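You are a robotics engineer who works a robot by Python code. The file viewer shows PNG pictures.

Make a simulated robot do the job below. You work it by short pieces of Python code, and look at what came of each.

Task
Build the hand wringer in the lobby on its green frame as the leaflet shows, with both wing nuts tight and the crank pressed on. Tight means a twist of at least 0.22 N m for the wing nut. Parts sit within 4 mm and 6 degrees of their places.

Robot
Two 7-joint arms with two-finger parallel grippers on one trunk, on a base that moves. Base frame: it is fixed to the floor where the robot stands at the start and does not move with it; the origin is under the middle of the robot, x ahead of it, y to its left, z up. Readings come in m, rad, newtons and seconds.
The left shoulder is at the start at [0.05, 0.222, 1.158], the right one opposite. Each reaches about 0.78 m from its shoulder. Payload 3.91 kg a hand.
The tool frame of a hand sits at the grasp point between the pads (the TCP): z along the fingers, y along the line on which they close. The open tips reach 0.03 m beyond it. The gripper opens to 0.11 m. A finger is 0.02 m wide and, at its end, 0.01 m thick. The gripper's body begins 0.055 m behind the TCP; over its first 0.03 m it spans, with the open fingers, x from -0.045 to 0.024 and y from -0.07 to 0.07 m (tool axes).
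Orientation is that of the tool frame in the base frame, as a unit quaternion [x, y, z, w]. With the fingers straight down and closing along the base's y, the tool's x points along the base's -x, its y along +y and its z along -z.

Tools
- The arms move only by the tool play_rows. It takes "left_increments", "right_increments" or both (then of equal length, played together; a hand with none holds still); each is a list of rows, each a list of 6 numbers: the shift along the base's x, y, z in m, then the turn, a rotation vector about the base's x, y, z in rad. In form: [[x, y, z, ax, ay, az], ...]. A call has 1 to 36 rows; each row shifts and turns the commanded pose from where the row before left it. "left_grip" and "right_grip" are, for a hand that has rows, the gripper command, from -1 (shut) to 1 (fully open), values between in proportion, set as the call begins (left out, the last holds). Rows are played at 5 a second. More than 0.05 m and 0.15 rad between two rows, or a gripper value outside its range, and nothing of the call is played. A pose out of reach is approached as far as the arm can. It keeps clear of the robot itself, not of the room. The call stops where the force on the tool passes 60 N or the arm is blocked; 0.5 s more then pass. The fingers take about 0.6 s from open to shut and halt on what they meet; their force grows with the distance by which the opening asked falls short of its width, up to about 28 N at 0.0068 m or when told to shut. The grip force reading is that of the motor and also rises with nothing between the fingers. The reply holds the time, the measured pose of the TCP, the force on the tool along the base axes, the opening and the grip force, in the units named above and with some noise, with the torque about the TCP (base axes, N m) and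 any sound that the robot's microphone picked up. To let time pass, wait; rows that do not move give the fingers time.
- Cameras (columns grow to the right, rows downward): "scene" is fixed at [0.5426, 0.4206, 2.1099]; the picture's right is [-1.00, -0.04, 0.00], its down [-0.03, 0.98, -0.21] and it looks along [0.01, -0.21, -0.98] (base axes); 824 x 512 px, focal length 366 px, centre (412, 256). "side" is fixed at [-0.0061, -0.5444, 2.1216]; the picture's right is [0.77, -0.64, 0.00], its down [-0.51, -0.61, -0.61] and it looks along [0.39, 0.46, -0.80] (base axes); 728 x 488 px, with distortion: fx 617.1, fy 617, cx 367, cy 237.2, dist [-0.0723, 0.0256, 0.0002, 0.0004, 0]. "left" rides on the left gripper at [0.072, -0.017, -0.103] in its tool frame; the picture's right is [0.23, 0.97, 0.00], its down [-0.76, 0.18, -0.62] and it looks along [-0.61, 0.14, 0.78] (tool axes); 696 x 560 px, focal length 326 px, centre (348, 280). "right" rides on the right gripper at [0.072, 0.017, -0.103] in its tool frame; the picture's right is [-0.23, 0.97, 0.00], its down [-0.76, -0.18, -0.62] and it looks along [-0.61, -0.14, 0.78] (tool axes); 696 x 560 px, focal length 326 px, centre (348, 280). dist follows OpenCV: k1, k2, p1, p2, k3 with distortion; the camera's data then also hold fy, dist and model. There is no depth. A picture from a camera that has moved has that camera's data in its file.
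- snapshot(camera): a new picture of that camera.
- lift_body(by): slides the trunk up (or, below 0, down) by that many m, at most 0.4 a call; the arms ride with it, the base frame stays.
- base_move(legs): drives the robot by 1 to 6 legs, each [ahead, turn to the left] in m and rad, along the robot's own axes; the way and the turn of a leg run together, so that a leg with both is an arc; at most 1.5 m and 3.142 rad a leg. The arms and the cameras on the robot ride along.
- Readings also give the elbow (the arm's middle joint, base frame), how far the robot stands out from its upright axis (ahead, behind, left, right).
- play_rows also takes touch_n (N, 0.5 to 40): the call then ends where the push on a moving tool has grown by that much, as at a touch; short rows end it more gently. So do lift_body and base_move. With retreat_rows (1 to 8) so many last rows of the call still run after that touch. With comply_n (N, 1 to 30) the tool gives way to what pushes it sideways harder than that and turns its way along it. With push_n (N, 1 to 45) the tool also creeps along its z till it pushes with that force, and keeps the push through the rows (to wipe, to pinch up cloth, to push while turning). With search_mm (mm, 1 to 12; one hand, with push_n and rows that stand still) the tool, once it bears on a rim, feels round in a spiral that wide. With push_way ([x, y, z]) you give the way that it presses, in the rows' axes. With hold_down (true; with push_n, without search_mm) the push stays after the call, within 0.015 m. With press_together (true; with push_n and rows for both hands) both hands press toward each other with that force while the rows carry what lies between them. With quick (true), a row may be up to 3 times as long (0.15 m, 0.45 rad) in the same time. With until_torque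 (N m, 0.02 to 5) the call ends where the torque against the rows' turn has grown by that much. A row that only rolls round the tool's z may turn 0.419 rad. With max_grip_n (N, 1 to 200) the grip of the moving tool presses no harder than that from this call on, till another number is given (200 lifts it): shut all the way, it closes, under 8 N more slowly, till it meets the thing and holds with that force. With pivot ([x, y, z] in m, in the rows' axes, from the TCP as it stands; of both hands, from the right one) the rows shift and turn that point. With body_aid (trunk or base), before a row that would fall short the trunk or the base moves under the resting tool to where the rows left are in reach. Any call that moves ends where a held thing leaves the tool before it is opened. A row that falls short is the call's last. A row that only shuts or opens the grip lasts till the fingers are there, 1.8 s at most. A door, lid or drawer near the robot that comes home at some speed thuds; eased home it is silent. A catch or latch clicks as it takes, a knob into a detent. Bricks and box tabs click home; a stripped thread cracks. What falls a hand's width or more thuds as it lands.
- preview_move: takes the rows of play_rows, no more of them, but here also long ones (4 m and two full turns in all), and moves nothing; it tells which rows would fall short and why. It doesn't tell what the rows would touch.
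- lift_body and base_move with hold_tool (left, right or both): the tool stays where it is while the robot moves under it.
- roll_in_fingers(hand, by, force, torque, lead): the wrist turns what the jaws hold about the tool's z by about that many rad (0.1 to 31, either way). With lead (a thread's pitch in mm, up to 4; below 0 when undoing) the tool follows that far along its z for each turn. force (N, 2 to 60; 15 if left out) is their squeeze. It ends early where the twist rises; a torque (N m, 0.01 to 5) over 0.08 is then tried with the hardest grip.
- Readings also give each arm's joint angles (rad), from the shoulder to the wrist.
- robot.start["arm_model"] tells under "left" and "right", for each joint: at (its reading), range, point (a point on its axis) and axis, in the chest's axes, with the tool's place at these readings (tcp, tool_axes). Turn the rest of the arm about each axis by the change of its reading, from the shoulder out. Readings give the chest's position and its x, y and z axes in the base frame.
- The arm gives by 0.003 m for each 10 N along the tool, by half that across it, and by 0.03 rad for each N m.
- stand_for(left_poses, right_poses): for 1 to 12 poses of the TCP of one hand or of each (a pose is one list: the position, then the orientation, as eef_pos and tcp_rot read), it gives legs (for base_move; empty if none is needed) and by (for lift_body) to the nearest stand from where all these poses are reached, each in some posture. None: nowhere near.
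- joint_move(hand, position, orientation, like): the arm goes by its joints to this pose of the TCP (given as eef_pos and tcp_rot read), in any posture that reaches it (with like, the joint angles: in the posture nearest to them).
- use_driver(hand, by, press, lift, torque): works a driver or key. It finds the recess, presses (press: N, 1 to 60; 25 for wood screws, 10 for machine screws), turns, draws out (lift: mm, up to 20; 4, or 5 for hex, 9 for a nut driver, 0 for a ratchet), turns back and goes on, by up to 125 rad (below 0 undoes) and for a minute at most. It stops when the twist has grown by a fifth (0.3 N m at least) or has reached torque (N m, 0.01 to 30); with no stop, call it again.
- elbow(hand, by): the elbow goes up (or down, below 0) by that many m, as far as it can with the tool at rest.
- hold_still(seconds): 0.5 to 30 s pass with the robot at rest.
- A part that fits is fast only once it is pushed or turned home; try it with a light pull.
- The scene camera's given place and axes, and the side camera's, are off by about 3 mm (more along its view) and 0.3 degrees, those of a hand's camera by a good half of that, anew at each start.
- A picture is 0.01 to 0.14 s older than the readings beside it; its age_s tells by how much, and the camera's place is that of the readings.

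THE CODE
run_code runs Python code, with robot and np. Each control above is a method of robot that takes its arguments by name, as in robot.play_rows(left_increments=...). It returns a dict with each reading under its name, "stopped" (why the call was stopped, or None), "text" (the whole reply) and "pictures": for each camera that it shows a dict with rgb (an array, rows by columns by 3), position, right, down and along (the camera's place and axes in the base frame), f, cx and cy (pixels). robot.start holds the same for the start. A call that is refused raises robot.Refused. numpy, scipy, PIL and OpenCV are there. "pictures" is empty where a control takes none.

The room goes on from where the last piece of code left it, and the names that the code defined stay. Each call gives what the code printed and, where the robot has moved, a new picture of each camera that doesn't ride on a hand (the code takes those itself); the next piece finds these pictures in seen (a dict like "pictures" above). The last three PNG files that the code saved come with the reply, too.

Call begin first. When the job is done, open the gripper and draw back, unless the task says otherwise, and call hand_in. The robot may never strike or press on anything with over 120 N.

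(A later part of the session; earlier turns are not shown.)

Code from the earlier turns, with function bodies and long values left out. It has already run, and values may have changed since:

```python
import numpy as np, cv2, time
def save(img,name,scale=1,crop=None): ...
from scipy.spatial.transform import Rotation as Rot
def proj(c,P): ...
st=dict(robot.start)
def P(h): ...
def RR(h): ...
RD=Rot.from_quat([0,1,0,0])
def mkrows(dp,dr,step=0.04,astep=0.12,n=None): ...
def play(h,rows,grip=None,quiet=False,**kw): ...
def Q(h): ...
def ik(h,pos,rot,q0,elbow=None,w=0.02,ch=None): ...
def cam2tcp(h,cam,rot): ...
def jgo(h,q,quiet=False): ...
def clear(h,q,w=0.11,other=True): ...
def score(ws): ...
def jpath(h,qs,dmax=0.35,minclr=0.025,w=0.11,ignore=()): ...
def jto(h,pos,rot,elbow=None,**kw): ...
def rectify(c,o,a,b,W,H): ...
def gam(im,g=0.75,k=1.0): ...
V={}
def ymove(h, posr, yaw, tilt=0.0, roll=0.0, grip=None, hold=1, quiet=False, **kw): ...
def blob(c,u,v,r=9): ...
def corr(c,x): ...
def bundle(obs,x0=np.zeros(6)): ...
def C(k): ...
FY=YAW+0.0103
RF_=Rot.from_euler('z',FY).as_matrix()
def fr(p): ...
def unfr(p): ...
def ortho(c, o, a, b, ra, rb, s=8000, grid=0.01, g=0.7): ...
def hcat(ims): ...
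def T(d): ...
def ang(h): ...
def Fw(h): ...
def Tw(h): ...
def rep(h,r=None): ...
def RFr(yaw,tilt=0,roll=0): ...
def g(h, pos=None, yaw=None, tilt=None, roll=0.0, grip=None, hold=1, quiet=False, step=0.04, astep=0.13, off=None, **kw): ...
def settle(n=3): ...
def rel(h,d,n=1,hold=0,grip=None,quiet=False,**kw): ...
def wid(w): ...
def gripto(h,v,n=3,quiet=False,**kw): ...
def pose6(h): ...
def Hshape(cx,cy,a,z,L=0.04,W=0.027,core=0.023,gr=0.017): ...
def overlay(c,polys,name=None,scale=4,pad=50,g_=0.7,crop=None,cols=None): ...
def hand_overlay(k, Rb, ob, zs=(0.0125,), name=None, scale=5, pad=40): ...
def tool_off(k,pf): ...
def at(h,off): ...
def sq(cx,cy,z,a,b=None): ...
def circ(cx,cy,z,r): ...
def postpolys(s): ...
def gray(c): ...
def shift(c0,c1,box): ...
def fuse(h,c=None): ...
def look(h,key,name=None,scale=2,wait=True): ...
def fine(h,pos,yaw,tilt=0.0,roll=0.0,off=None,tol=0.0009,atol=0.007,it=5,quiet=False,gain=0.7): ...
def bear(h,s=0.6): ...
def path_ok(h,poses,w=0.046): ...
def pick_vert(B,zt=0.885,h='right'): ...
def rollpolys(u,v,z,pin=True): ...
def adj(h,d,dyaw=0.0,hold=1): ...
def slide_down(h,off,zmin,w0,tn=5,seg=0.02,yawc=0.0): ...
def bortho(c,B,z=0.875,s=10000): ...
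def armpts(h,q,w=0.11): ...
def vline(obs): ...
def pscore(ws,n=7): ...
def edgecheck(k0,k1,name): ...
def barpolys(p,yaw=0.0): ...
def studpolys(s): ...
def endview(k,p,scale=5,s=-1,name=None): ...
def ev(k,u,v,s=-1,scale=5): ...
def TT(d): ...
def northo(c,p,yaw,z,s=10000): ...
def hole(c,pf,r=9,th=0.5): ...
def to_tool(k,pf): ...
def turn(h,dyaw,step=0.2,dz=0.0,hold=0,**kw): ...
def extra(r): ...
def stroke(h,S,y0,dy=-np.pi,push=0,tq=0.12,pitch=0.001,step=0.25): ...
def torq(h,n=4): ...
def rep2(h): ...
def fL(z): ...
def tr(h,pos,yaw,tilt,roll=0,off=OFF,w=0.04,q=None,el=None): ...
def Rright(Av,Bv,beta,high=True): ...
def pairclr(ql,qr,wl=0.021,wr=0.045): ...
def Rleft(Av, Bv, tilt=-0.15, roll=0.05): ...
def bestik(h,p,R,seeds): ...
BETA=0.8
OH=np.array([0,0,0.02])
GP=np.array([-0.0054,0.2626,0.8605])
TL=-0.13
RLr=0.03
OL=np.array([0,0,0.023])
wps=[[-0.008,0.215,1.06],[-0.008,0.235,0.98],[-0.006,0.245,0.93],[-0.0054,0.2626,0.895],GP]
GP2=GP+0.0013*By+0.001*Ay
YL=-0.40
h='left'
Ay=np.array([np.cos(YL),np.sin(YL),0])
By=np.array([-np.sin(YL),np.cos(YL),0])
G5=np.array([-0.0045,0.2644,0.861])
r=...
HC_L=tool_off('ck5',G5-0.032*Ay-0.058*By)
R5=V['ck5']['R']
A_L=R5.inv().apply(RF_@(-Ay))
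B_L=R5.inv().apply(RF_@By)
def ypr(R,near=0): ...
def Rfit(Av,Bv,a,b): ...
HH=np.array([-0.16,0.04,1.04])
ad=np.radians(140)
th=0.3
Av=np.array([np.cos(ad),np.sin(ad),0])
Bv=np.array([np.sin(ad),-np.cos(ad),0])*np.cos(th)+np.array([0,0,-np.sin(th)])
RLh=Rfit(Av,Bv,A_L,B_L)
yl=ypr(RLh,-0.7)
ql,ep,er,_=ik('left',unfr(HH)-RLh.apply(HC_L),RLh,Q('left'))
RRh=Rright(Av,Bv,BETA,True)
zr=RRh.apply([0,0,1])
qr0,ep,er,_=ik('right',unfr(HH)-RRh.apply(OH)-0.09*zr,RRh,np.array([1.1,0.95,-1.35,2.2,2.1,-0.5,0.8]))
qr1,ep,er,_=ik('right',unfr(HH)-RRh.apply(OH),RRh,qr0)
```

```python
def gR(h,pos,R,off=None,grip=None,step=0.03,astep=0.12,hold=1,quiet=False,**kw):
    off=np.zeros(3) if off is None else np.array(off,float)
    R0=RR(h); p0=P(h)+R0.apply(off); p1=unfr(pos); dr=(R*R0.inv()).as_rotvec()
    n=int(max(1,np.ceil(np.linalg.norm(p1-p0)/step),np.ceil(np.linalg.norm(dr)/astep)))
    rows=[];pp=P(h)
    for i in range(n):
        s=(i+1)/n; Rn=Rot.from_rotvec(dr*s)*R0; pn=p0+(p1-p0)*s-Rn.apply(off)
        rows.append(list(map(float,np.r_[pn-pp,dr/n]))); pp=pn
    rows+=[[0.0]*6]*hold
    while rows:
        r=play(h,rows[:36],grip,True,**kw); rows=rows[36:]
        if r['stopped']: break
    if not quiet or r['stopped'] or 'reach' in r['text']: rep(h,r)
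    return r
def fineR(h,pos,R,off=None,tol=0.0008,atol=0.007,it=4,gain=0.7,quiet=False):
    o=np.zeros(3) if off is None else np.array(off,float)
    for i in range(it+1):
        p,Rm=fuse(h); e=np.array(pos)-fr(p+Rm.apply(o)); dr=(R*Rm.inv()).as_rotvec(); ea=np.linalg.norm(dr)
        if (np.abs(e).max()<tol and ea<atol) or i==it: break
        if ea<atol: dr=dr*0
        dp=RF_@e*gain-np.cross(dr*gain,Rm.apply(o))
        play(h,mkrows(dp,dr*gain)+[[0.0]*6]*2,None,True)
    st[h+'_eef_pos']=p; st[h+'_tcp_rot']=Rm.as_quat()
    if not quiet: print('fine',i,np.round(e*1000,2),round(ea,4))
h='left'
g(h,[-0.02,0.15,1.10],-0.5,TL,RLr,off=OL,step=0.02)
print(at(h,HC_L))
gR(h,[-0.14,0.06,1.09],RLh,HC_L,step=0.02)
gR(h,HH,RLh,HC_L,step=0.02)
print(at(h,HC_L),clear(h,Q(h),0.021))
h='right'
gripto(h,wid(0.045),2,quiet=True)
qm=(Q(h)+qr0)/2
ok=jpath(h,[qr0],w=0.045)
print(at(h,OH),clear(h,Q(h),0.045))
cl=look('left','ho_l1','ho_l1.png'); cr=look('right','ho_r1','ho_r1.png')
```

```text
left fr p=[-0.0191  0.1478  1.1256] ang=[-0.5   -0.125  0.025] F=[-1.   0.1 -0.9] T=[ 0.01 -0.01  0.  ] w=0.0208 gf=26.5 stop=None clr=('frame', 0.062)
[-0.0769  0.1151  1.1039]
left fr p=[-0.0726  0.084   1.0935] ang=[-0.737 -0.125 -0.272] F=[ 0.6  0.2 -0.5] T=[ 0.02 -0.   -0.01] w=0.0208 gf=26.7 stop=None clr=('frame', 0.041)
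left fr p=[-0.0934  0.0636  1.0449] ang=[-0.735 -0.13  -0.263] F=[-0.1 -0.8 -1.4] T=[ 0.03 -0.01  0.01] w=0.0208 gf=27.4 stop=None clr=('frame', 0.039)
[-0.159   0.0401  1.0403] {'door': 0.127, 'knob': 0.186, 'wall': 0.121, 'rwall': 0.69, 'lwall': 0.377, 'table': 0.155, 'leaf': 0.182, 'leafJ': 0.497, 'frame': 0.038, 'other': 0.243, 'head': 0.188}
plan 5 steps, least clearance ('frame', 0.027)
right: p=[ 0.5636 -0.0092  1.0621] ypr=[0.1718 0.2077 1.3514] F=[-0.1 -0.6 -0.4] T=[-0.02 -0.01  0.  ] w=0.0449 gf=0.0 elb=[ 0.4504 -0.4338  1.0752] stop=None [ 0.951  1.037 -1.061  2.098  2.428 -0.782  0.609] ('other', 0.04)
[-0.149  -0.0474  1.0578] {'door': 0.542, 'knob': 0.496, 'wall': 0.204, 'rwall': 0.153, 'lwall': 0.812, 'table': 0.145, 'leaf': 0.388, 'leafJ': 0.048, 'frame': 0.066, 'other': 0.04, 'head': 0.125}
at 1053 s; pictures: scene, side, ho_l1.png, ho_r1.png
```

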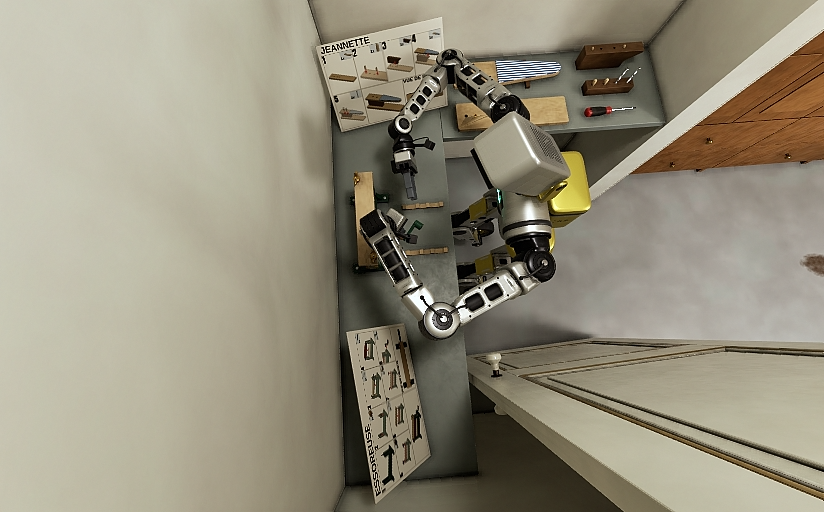

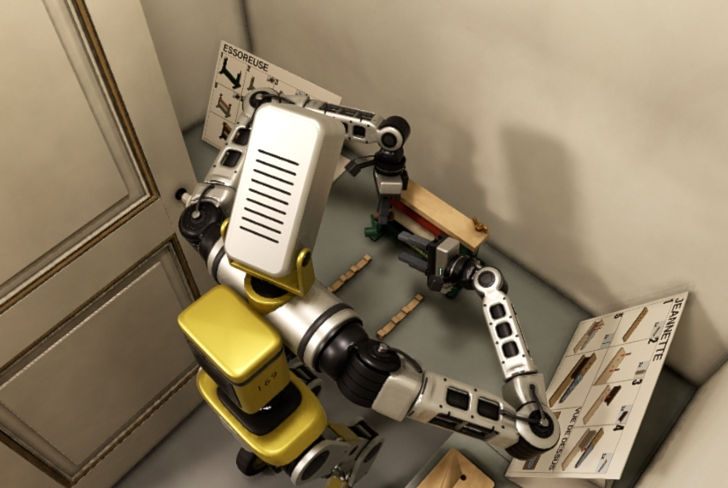

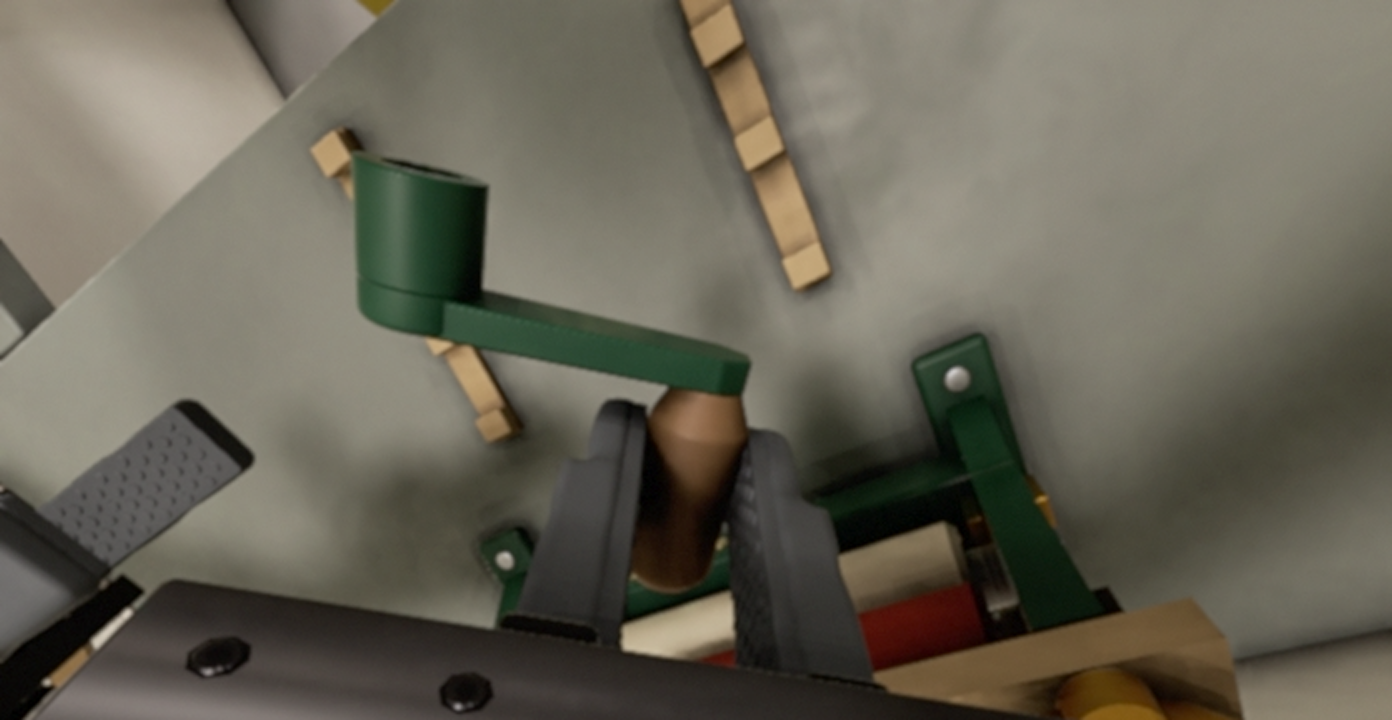

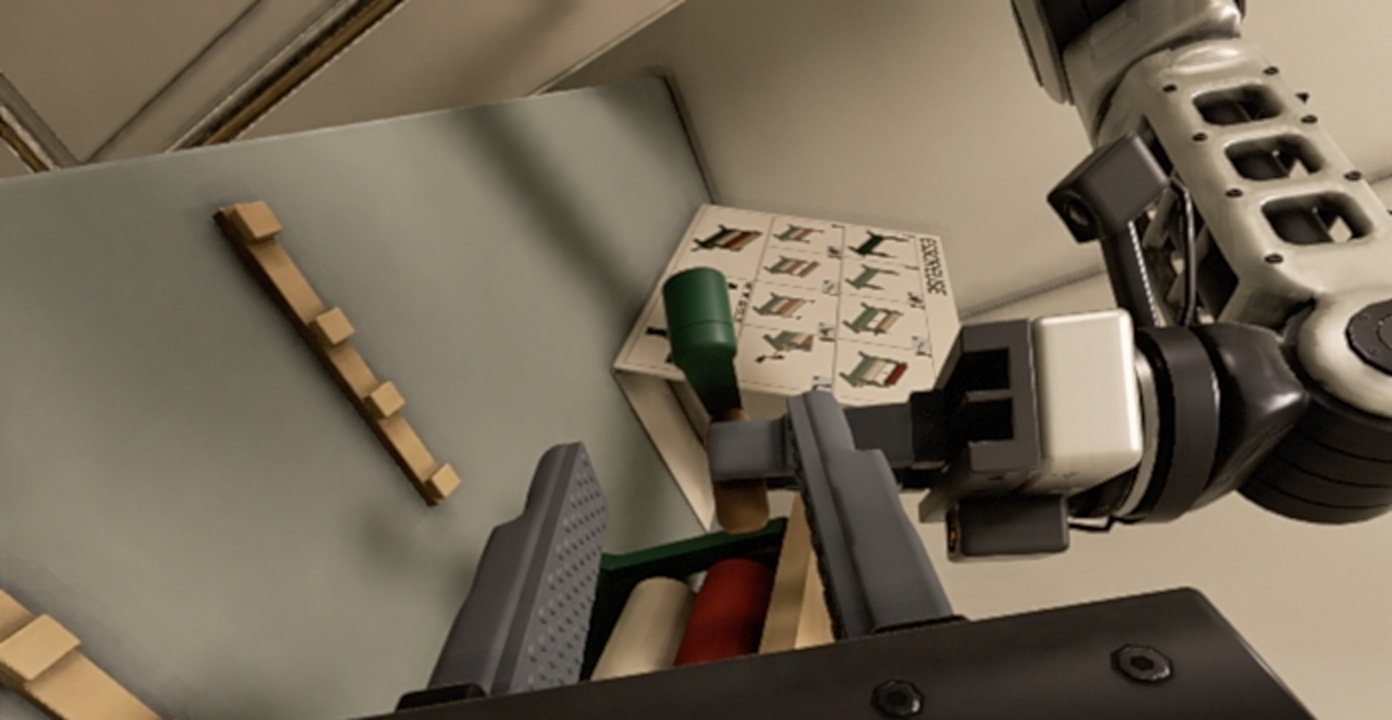

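```python
def crankpose_L(k=None):
    if k is None: p,R=fuse('left')
    else: p,R=V[k]['tcp'],V[k]['R']
    return fr(p+R.apply(HC_L)),RF_.T@R.apply(A_L),RF_.T@R.apply(B_L)
def drawhub(c,Hc,Av_,Bv_,s=5,rad=55,col=(255,0,255),pin=None):
    Nv=np.cross(Av_,Bv_); u,v=proj(c,unfr(Hc)); x0=int(np.clip(u-rad,0,696-2*rad)); y0=int(np.clip(v-rad,0,560-2*rad))
    im=cv2.resize(gam(c['rgb'][y0:y0+2*rad,x0:x0+2*rad],0.65),None,fx=s,fy=s,interpolation=cv2.INTER_CUBIC)
    def dots(ctr,r_,e1,e2,col):
        for t in np.linspace(0,2*np.pi,24,endpoint=False):
            a,b=proj(c,unfr(ctr+r_*(np.cos(t)*e1+np.sin(t)*e2))); cv2.circle(im,(int((a-x0)*s),int((b-y0)*s)),1,col,-1)
    for a_ in (0.013,-0.007,-0.013): dots(Hc+a_*Av_,0.011,Bv_,Nv,col)
    if pin is not None:
        for dv,r_ in ((0,0.0045),(0.002,0.006),(0.02,0.006)): dots(np.array(pin)+[0,dv,0],r_,np.array([1,0,0]),np.array([0,0,1]),(0,255,255))
    return im
OH=np.array([0,0,0.019])
Hc,Av_,Bv_=crankpose_L()
RRh=Rright(Av_,Bv_,BETA,True); zr=RF_.T@RRh.apply([0,0,1])
r=gR('right',Hc-0.035*zr,RRh,OH,step=0.008,touch_n=3)
cl=look('left','ho_l2','ho_l2.png'); cr=look('right','ho_r2','ho_r2.png')
Hc,Av_,Bv_=crankpose_L('ho_l2')
print(Hc,tool_off('ho_r2',Hc),clear('right',Q('right'),0.045))
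save(hcat([drawhub(cl,Hc,Av_,Bv_),drawhub(cr,Hc,Av_,Bv_)]),'ho_o.png',1)
```

```text
right fr p=[-0.1552 -0.0098  1.0552] ang=[ 0.047 -0.208  1.354] F=[-0.3 -0.1  0. ] T=[-0.02 -0.02 -0.02] w=0.0449 gf=0.1 stop=None clr=('other', 0.0)
[-0.1597  0.0403  1.0417] [-0.     -0.0022  0.0527] {'door': 0.488, 'knob': 0.442, 'wall': 0.213, 'rwall': 0.179, 'lwall': 0.756, 'table': 0.138, 'leaf': 0.338, 'leafJ': 0.06, 'frame': 0.068, 'other': -0.001, 'head': 0.104}
at 1057 s; pictures: scene, side, ho_l2.png, ho_r2.png, ho_o.png
```

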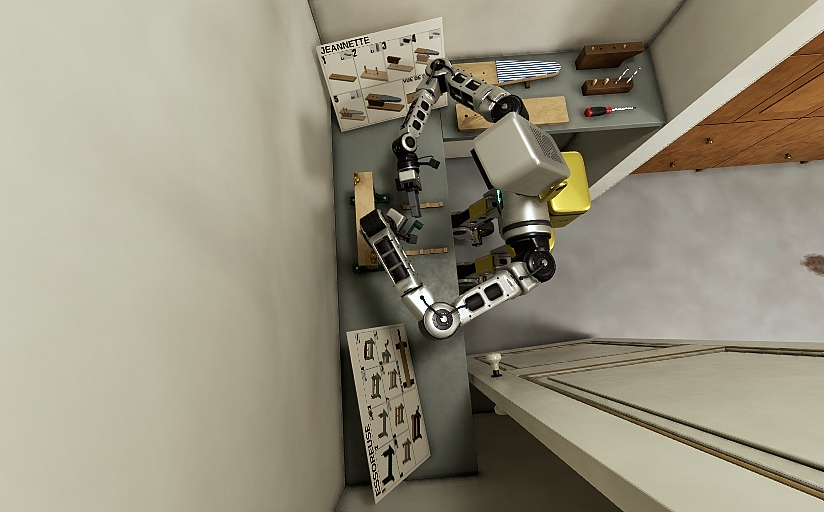

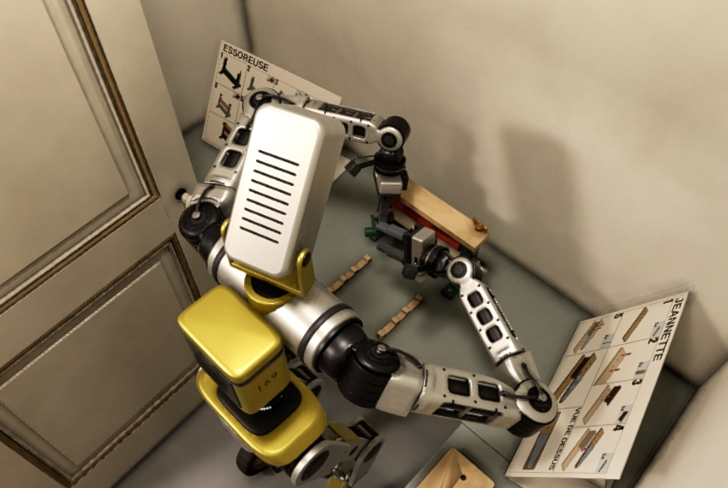

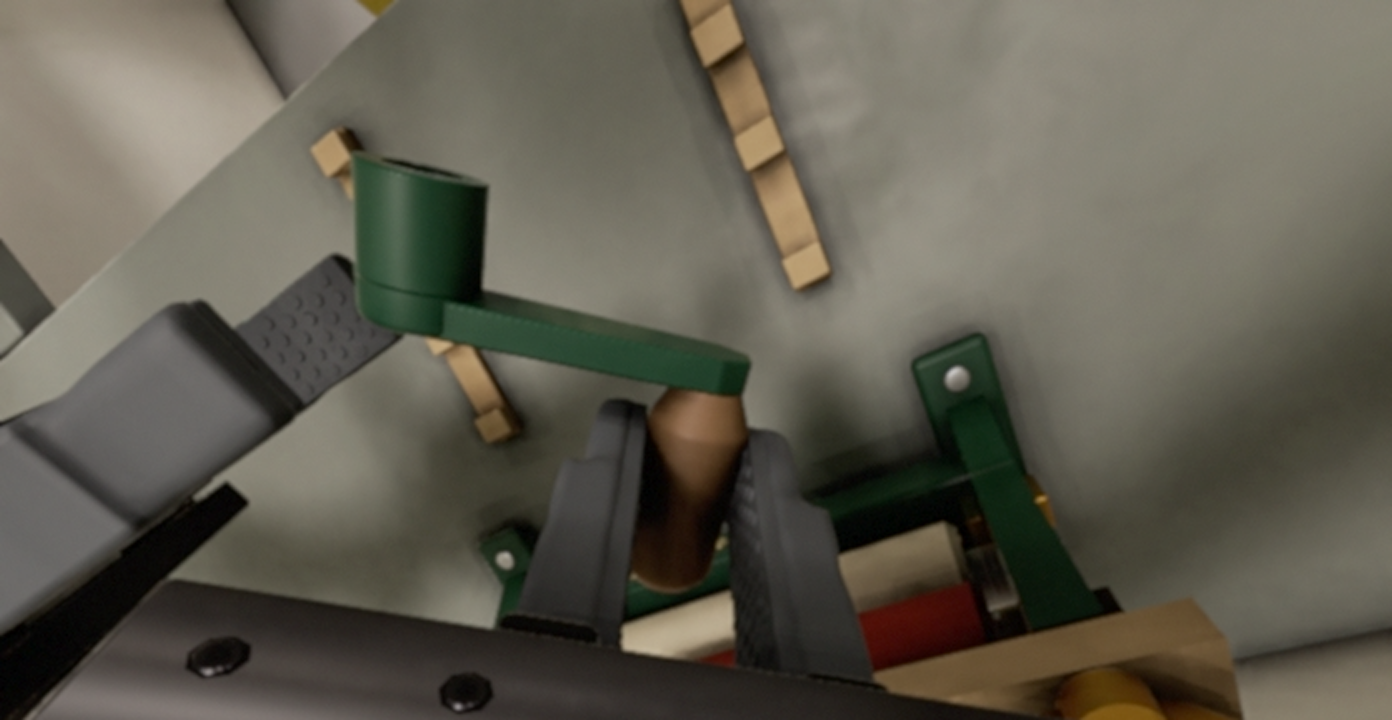

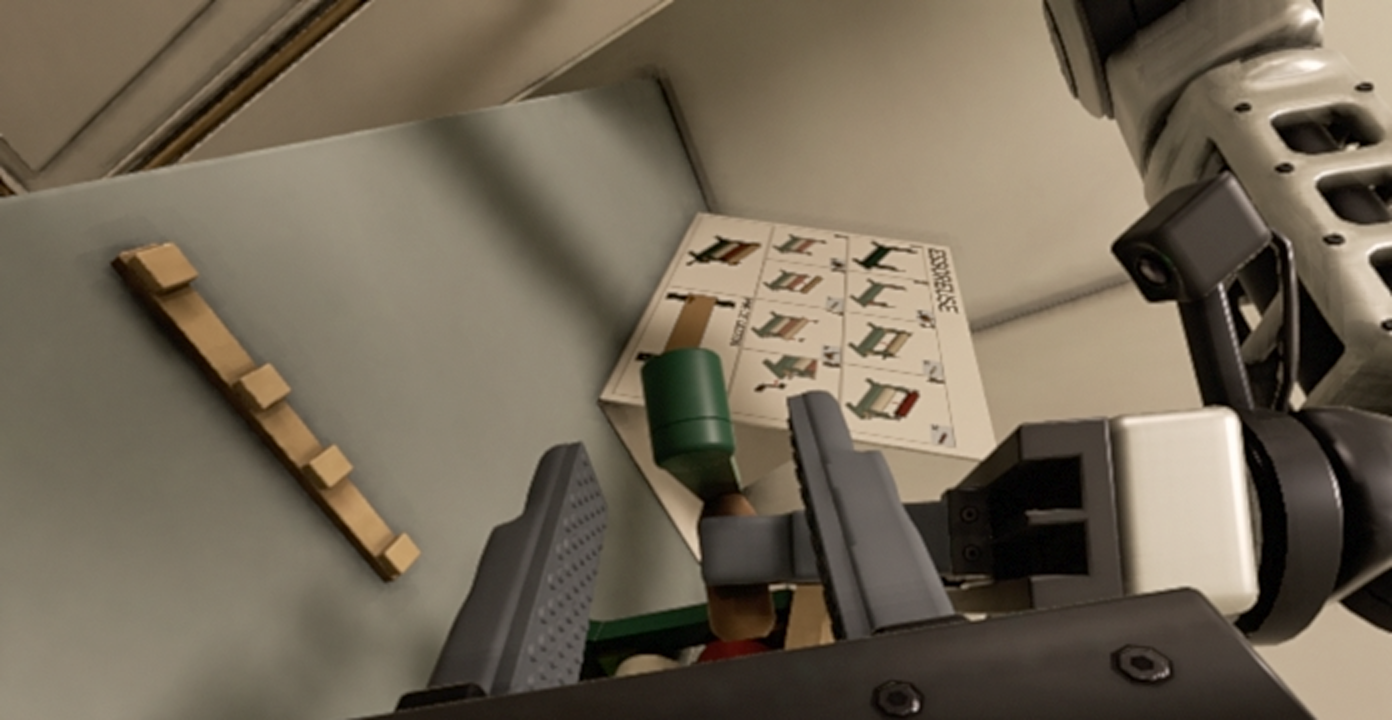

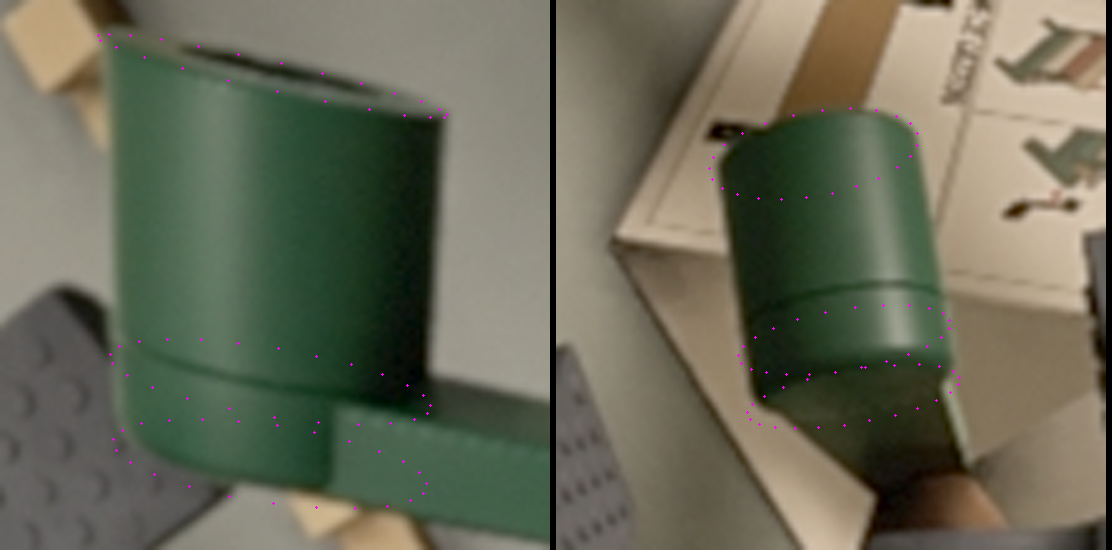

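```python
print(pairclr(Q('left'),Q('right'),0.021,0.045))
im=cv2.resize(gam(cl['rgb'],0.6),None,fx=2,fy=2)
pr,Rr=V['ho_r2']['tcp'],V['ho_r2']['R']
for pt,nm in (([-0.045,0.07,-0.055],'a'),([0.024,0.07,-0.055],'b'),([-0.045,0,-0.055],'c'),([-0.045,-0.07,-0.055],'d'),([-0.01,0.0225,0.03],'t1'),([0.01,0.0325,0.03],'t2'),([-0.01,-0.0225,0.03],'t3'),([0.01,-0.0225,0.03],'t4'),([-0.02,0,-0.03],'e')):
    a,b=proj(cl,pr+Rr.apply(pt)); cv2.circle(im,(int(a*2),int(b*2)),3,(255,0,0),-1); cv2.putText(im,nm,(int(a*2)+4,int(b*2)),0,0.6,(255,0,0),2); print(nm,a*2,b*2)
save(im[:900,:900],'o1.png',1)
c=cr
im=gam(c['rgb'][120:360,420:696],0.6); save(im,'o2.png',4)
```

```text
(0.037, 29, 37)
a -28.490390754003442 969.6949603229898
b -705.534272666727 704.7390164488804
c 218.4462589593581 671.6410814047005
d 332.9626554296977 533.4191681838435
t1 315.54659079785 406.95856821117695
t2 167.847748240618 310.3267815481011
t3 402.19204638975265 341.10029601046256
t4 331.96663513040005 257.3505865990141
e 198.73942488727516 552.1125742176041
at 1057 s; pictures: o1.png, o2.png
```

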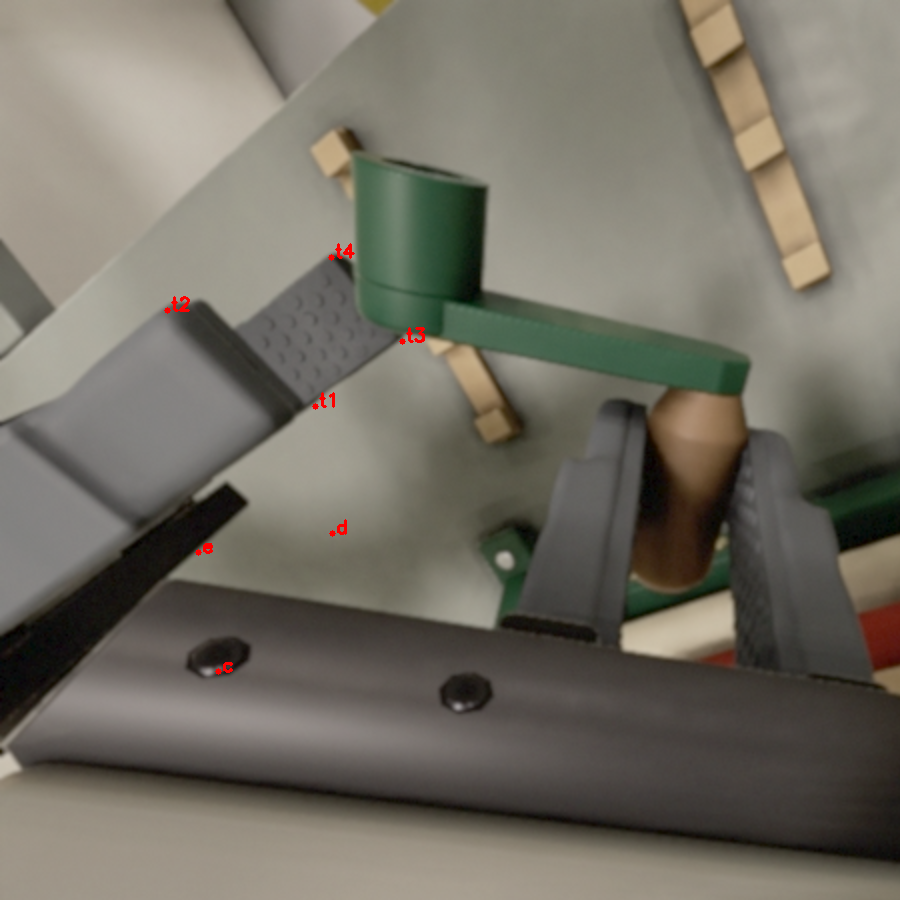

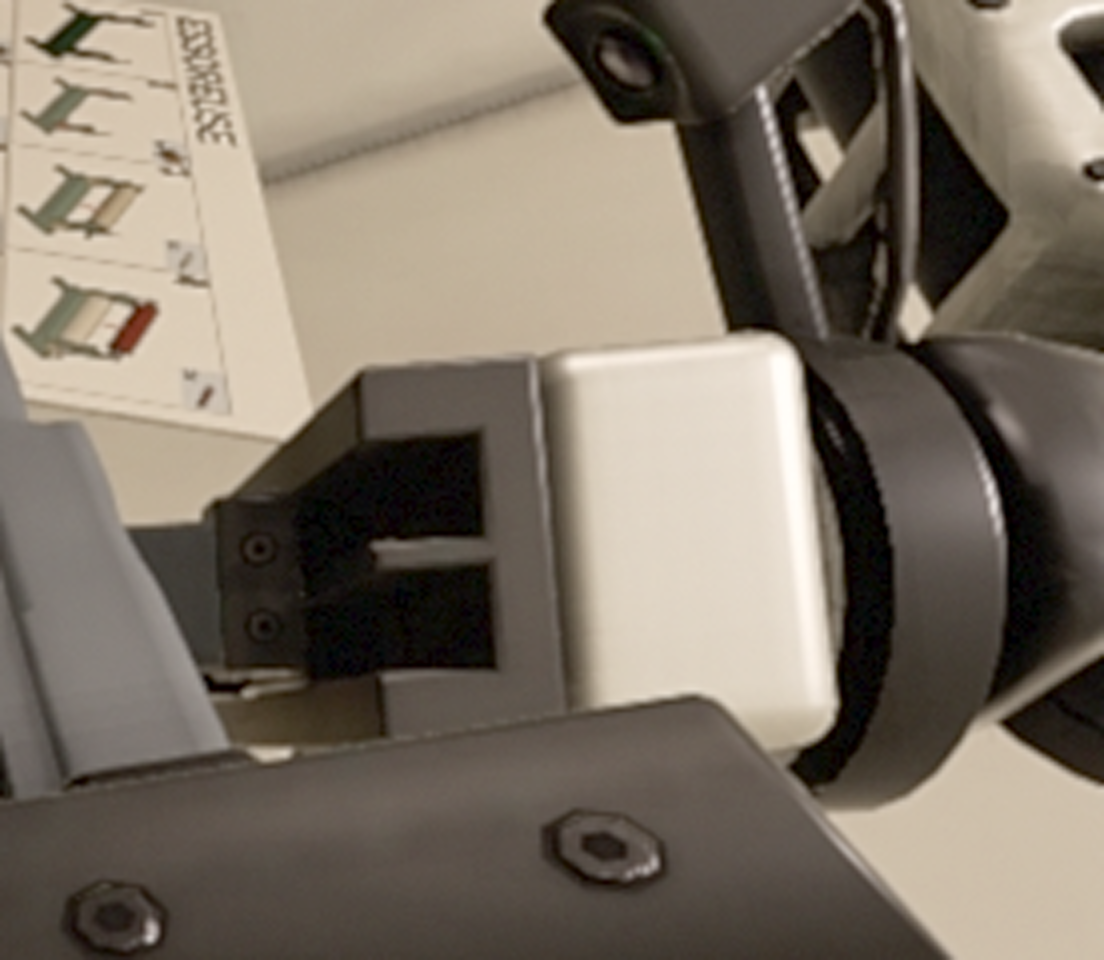

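```python
h='right'
Hc2=Hc+0.0005*Av_+0.0004*(RF_.T@RRh.apply([0,1,0]))
r=gR(h,Hc2,RRh,OH,step=0.005,touch_n=3)
if not r['stopped']: fineR(h,Hc2,RRh,OH,it=3)
cl=look('left','ho_l3','ho_l3.png'); cr=look('right','ho_r3','ho_r3.png')
Hc,Av_,Bv_=crankpose_L('ho_l3')
print(Hc,tool_off('ho_r3',Hc),pairclr(Q('left'),Q('right'),0.021,0.045),bear('right'),bear('left'))
print(V['ho_r3']['R'].inv().apply(RF_@Av_),V['ho_r3']['R'].inv().apply(RF_@Bv_))
save(hcat([drawhub(cl,Hc,Av_,Bv_),drawhub(cr,Hc,Av_,Bv_)]),'ho_o.png',1)
```

```text
right fr p=[-0.1587  0.0196  1.0457] ang=[ 0.048 -0.205  1.361] F=[-0.3  1.  -0.7] T=[-0.01 -0.01  0.01] w=0.0449 gf=0.0 stop=None clr=('other', 0.0)
fine 2 [-0.73 -0.56  0.36] 0.0042
[-0.1598  0.0402  1.0417] [ 0.0004 -0.0003  0.0181] (0.015, 26, 28) [ 0.1173 -0.1146 -0.01  ] [ 0.1946  0.0272 -0.93  ]
[0.7197 0.0025 0.6943] [-0.6943  0.0002  0.7197]
at 1062 s; pictures: scene, side, ho_l3.png, ho_r3.png, ho_o.png
```

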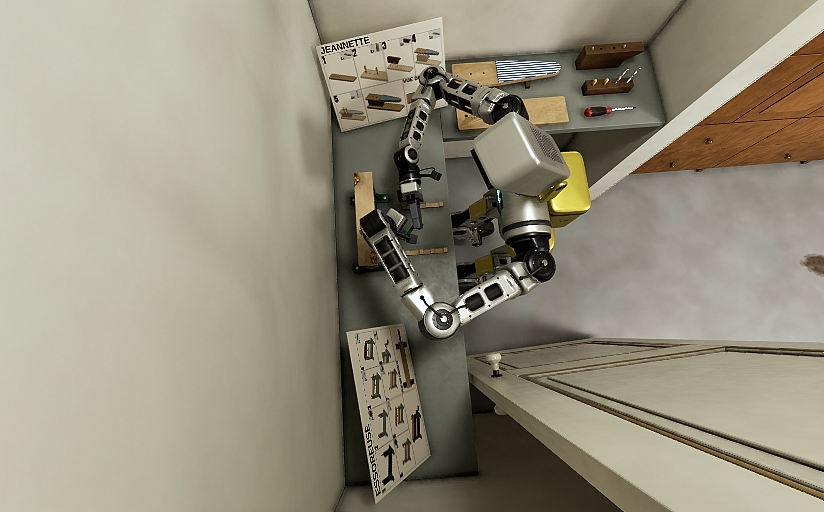

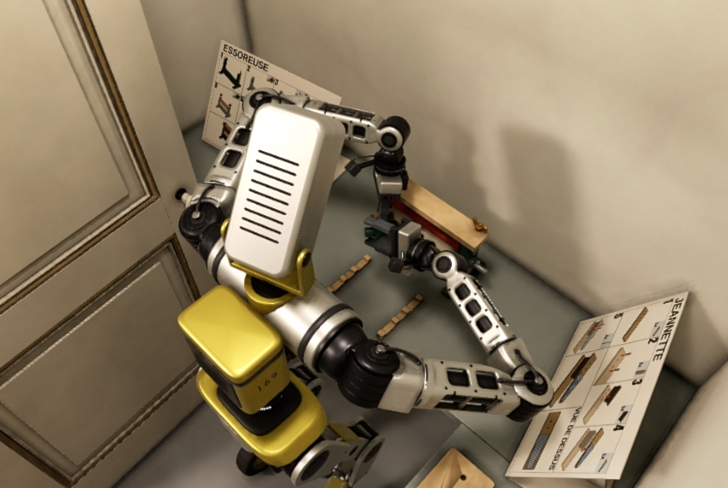

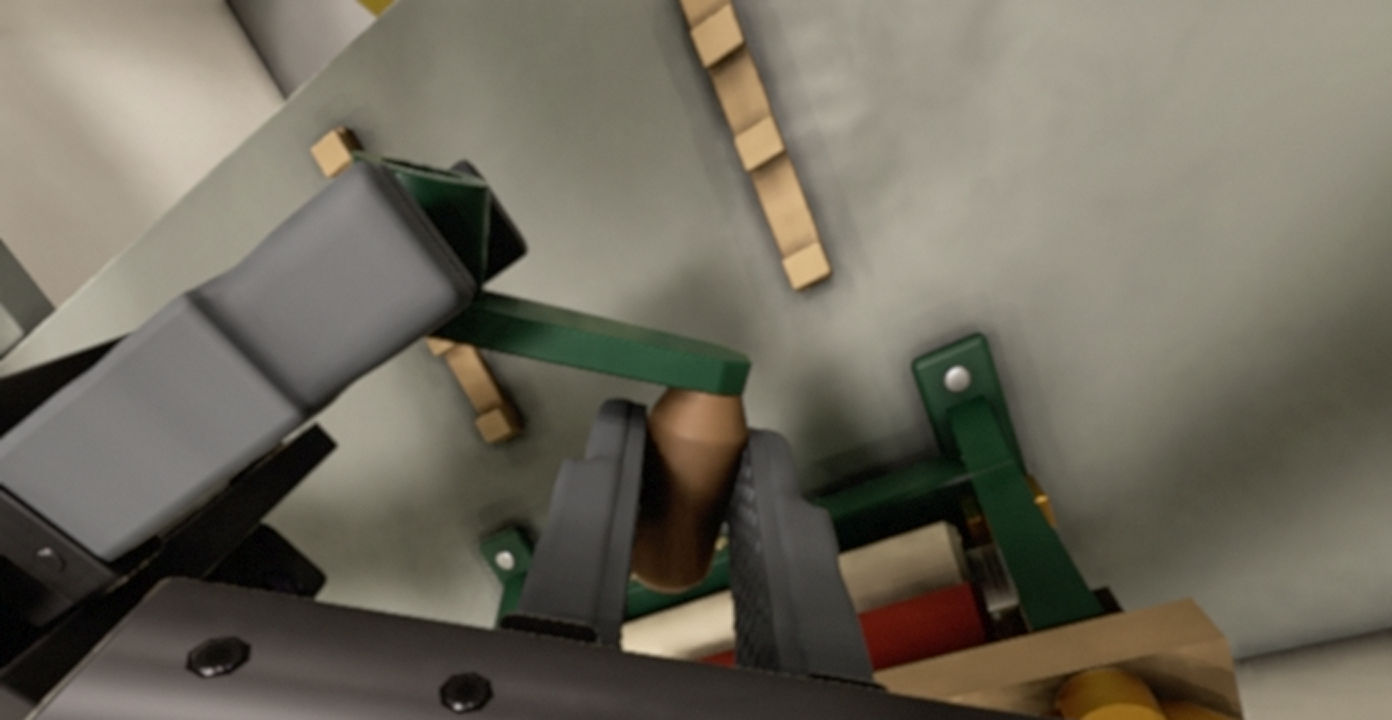

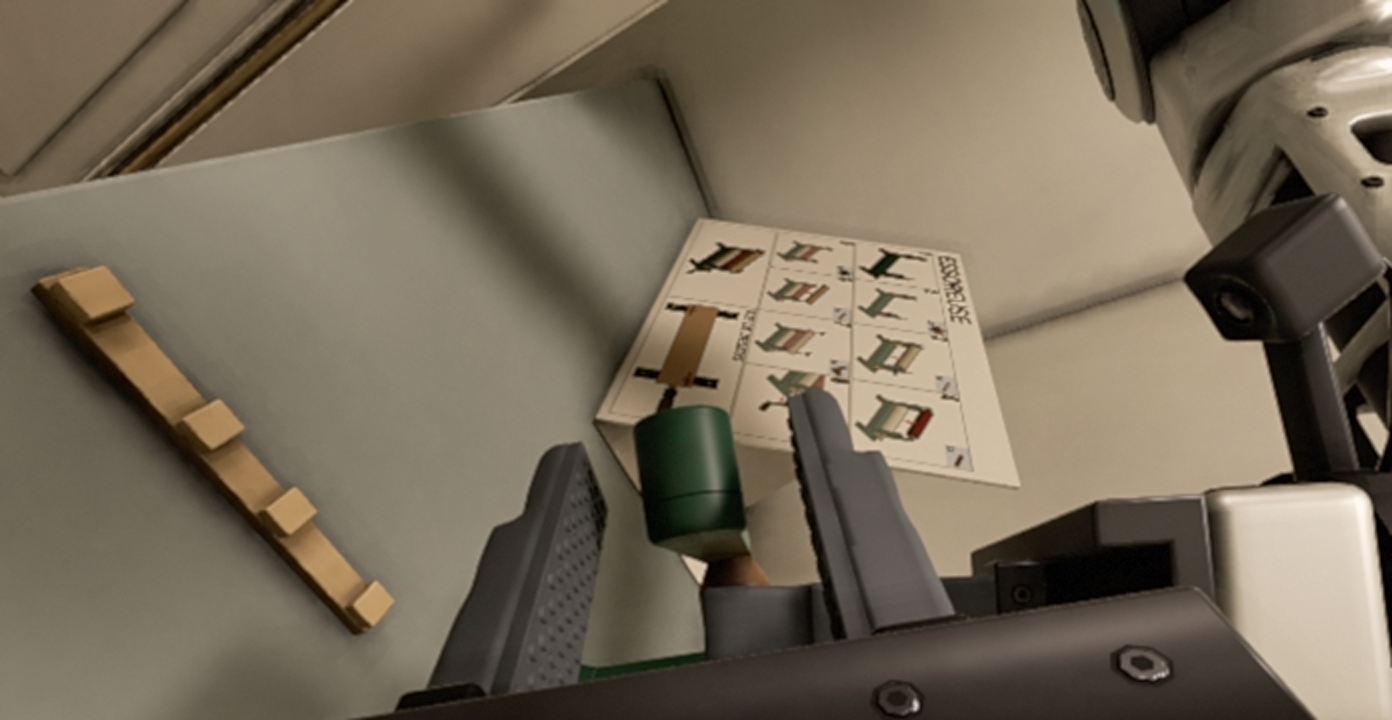

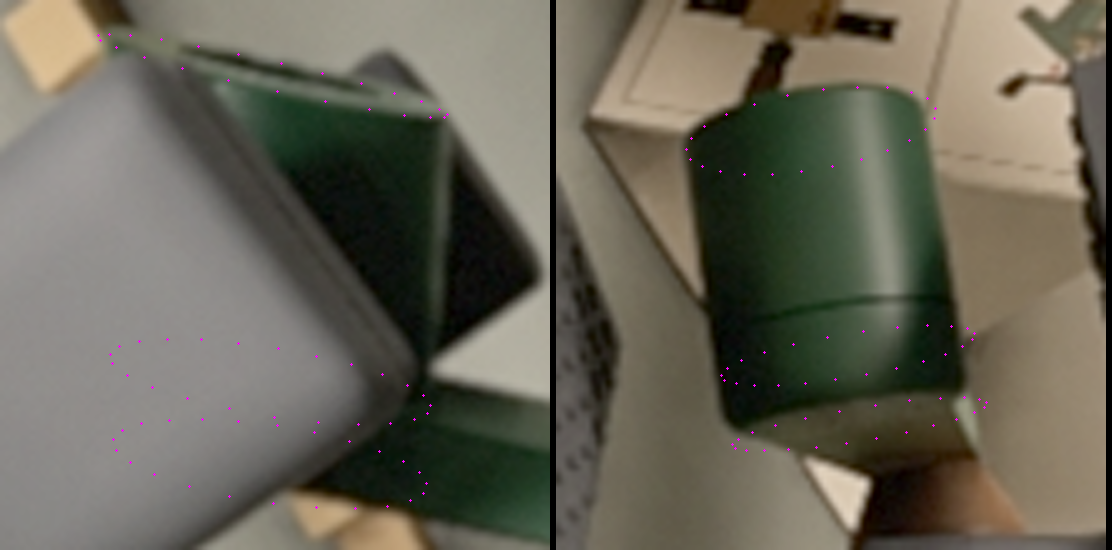

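```python
gripto('right',-1,7,max_grip_n=8)
print(bear('right'),bear('left'))
gripto('right',-1,4,max_grip_n=200)
print(bear('right'),bear('left'))
cr=look('right','ho_r4',None); cl=look('left','ho_l4',None)
if 0.018<st['right_gripper_width']<0.023:
    gripto('left',wid(0.040),5)
    print(bear('right'),bear('left'))
cl=look('left','ho_l5','ho_l5.png'); cr=look('right','ho_r5','ho_r5.png')
save(hcat([drawhub(C('ho_r4'),Hc,Av_,Bv_),drawhub(cr,Hc,Av_,Bv_)]),'ho_o.png',1)
```

```text
right fr p=[-0.1576  0.0224  1.045 ] ang=[ 0.054 -0.211  1.353] F=[ 0.5 -0.3  0. ] T=[0.01 0.02 0.  ] w=0.0220 gf=7.8 stop=None clr=('other', 0.001)
[ 0.0794 -0.0094  0.49  ] [ 0.1207  0.3381 -0.04  ]
right fr p=[-0.1576  0.0224  1.0449] ang=[ 0.054 -0.211  1.353] F=[-0.1 -0.2 -0.5] T=[ 0.02  0.02 -0.05] w=0.0214 gf=26.9 stop=None clr=('other', 0.002)
[ 0.2133  0.0149 -0.48  ] [ 0.2423  0.3438 -0.2   ]
left fr p=[-0.0949  0.0643  1.0459] ang=[-0.736 -0.124 -0.267] F=[-0.1  0.3 -0.2] T=[-0.02 -0.01  0.02] w=0.0400 gf=0.0 stop=None clr=('other', 0.008)
[ 0.0169 -0.5357 -0.14  ] [-0.2135 -0.1861 -0.05  ]
at 1074 s; pictures: scene, side, ho_l5.png, ho_r5.png, ho_o.png
```

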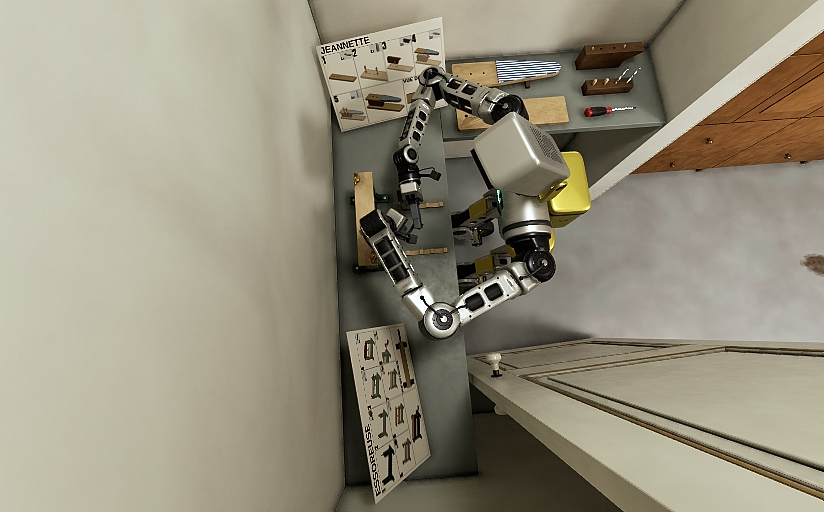

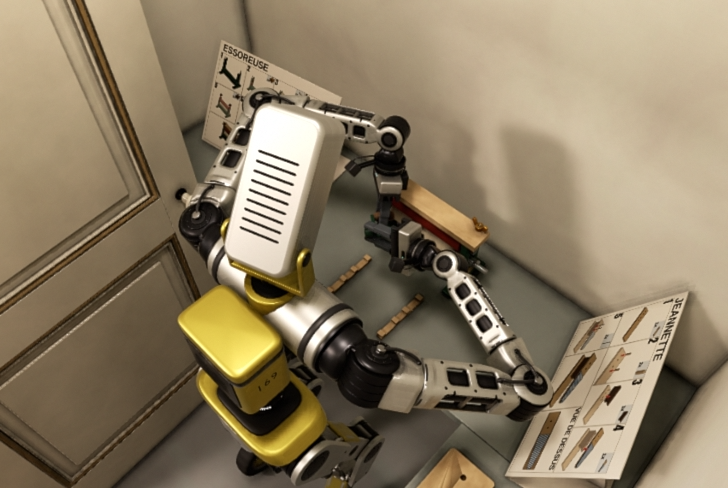

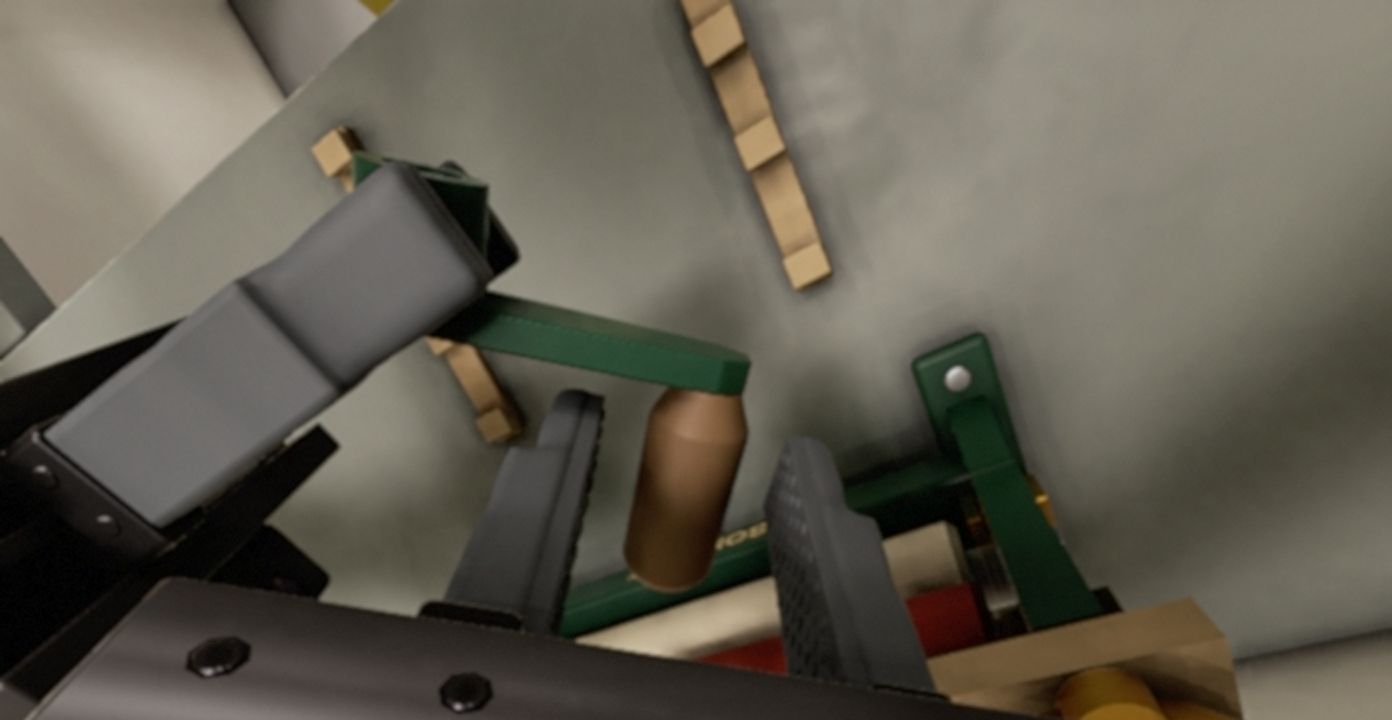

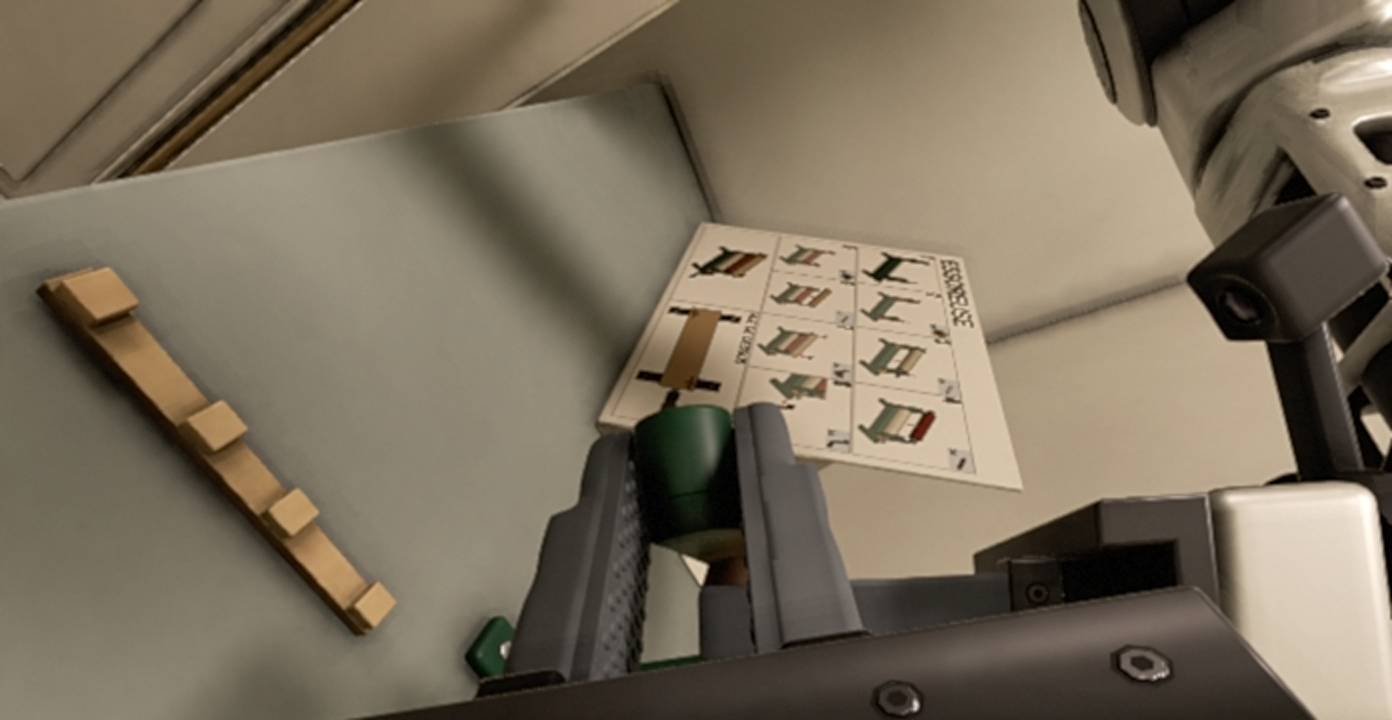

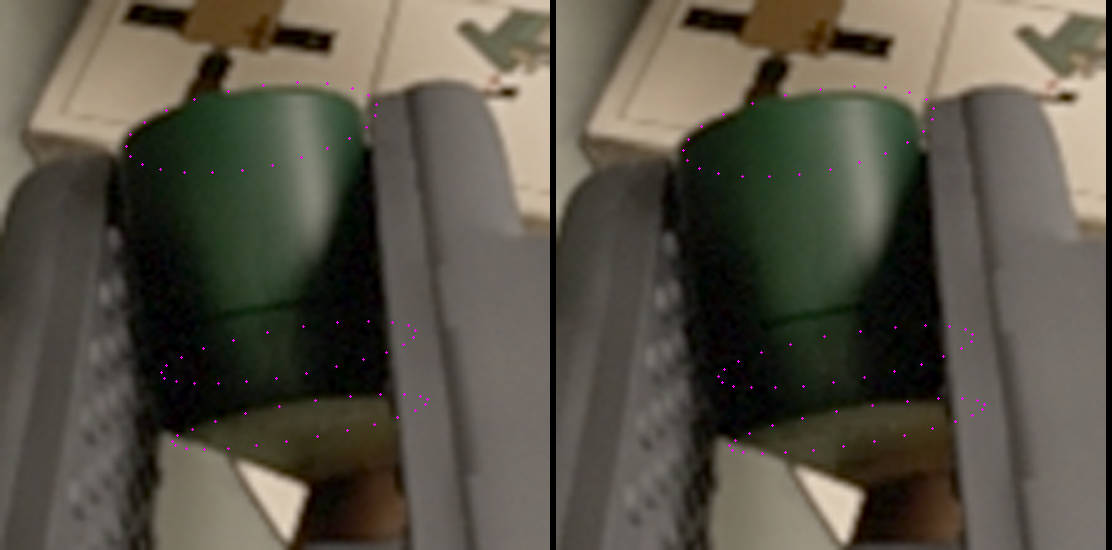

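```python
Hc,Av_,Bv_=crankpose_L('ho_l5')
ks=('ho_r4','ho_r5')
HC_R=np.mean([tool_off(k,Hc) for k in ks],0); A_R=np.mean([V[k]['R'].inv().apply(RF_@Av_) for k in ks],0); B_R=np.mean([V[k]['R'].inv().apply(RF_@Bv_) for k in ks],0)
print(HC_R,A_R,B_R)
HC_R[1]=0; A_R[1]=0; A_R/=np.linalg.norm(A_R)
h='left'
zl=RF_.T@RR(h).apply([0,0,1])
r=rel(h,-0.03*zl,n=6,touch_n=3)
if not r['stopped']: r=rel(h,-0.03*zl+[0,0.02,0],n=4,hold=1)
g(h,[-0.06,0.13,1.13],-0.3,0,0)
print(clear(h,Q(h),0.04))
cr=look('right','ho_r6','ho_r6.png'); print(bear('right'))
```

```text
[0.0009 0.0007 0.0181] [0.7146 0.0012 0.6995] [-0.6995  0.0038  0.7146]
left fr p=[-0.0876  0.0664  1.0737] ang=[-0.736 -0.124 -0.267] F=[-1.2  0.1  0.8] T=[ 0.01 -0.    0.05] w=0.0400 gf=0.1 stop=None clr=('other', 0.025)
left fr p=[-0.0774  0.0899  1.1019] ang=[-0.736 -0.123 -0.269] F=[-0.5 -0.4  0.5] T=[ 0.04  0.02 -0.01] w=0.0400 gf=0.0 stop=None clr=('other', 0.027)
left fr p=[-0.0612  0.1312  1.13  ] ang=[-0.301 -0.002 -0.   ] F=[0.3 0.7 0.1] T=[-0.04  0.    0.03] w=0.0400 gf=0.0 stop=None clr=('other', 0.07)
{'door': 0.08, 'knob': 0.195, 'wall': 0.124, 'rwall': 0.75, 'lwall': 0.345, 'table': 0.243, 'leaf': 0.176, 'leafJ': 0.578, 'frame': 0.074, 'other': 0.07, 'head': 0.183}
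[0.2858 0.1171 0.05  ]
at 1080 s; pictures: scene, side, ho_r6.png
```

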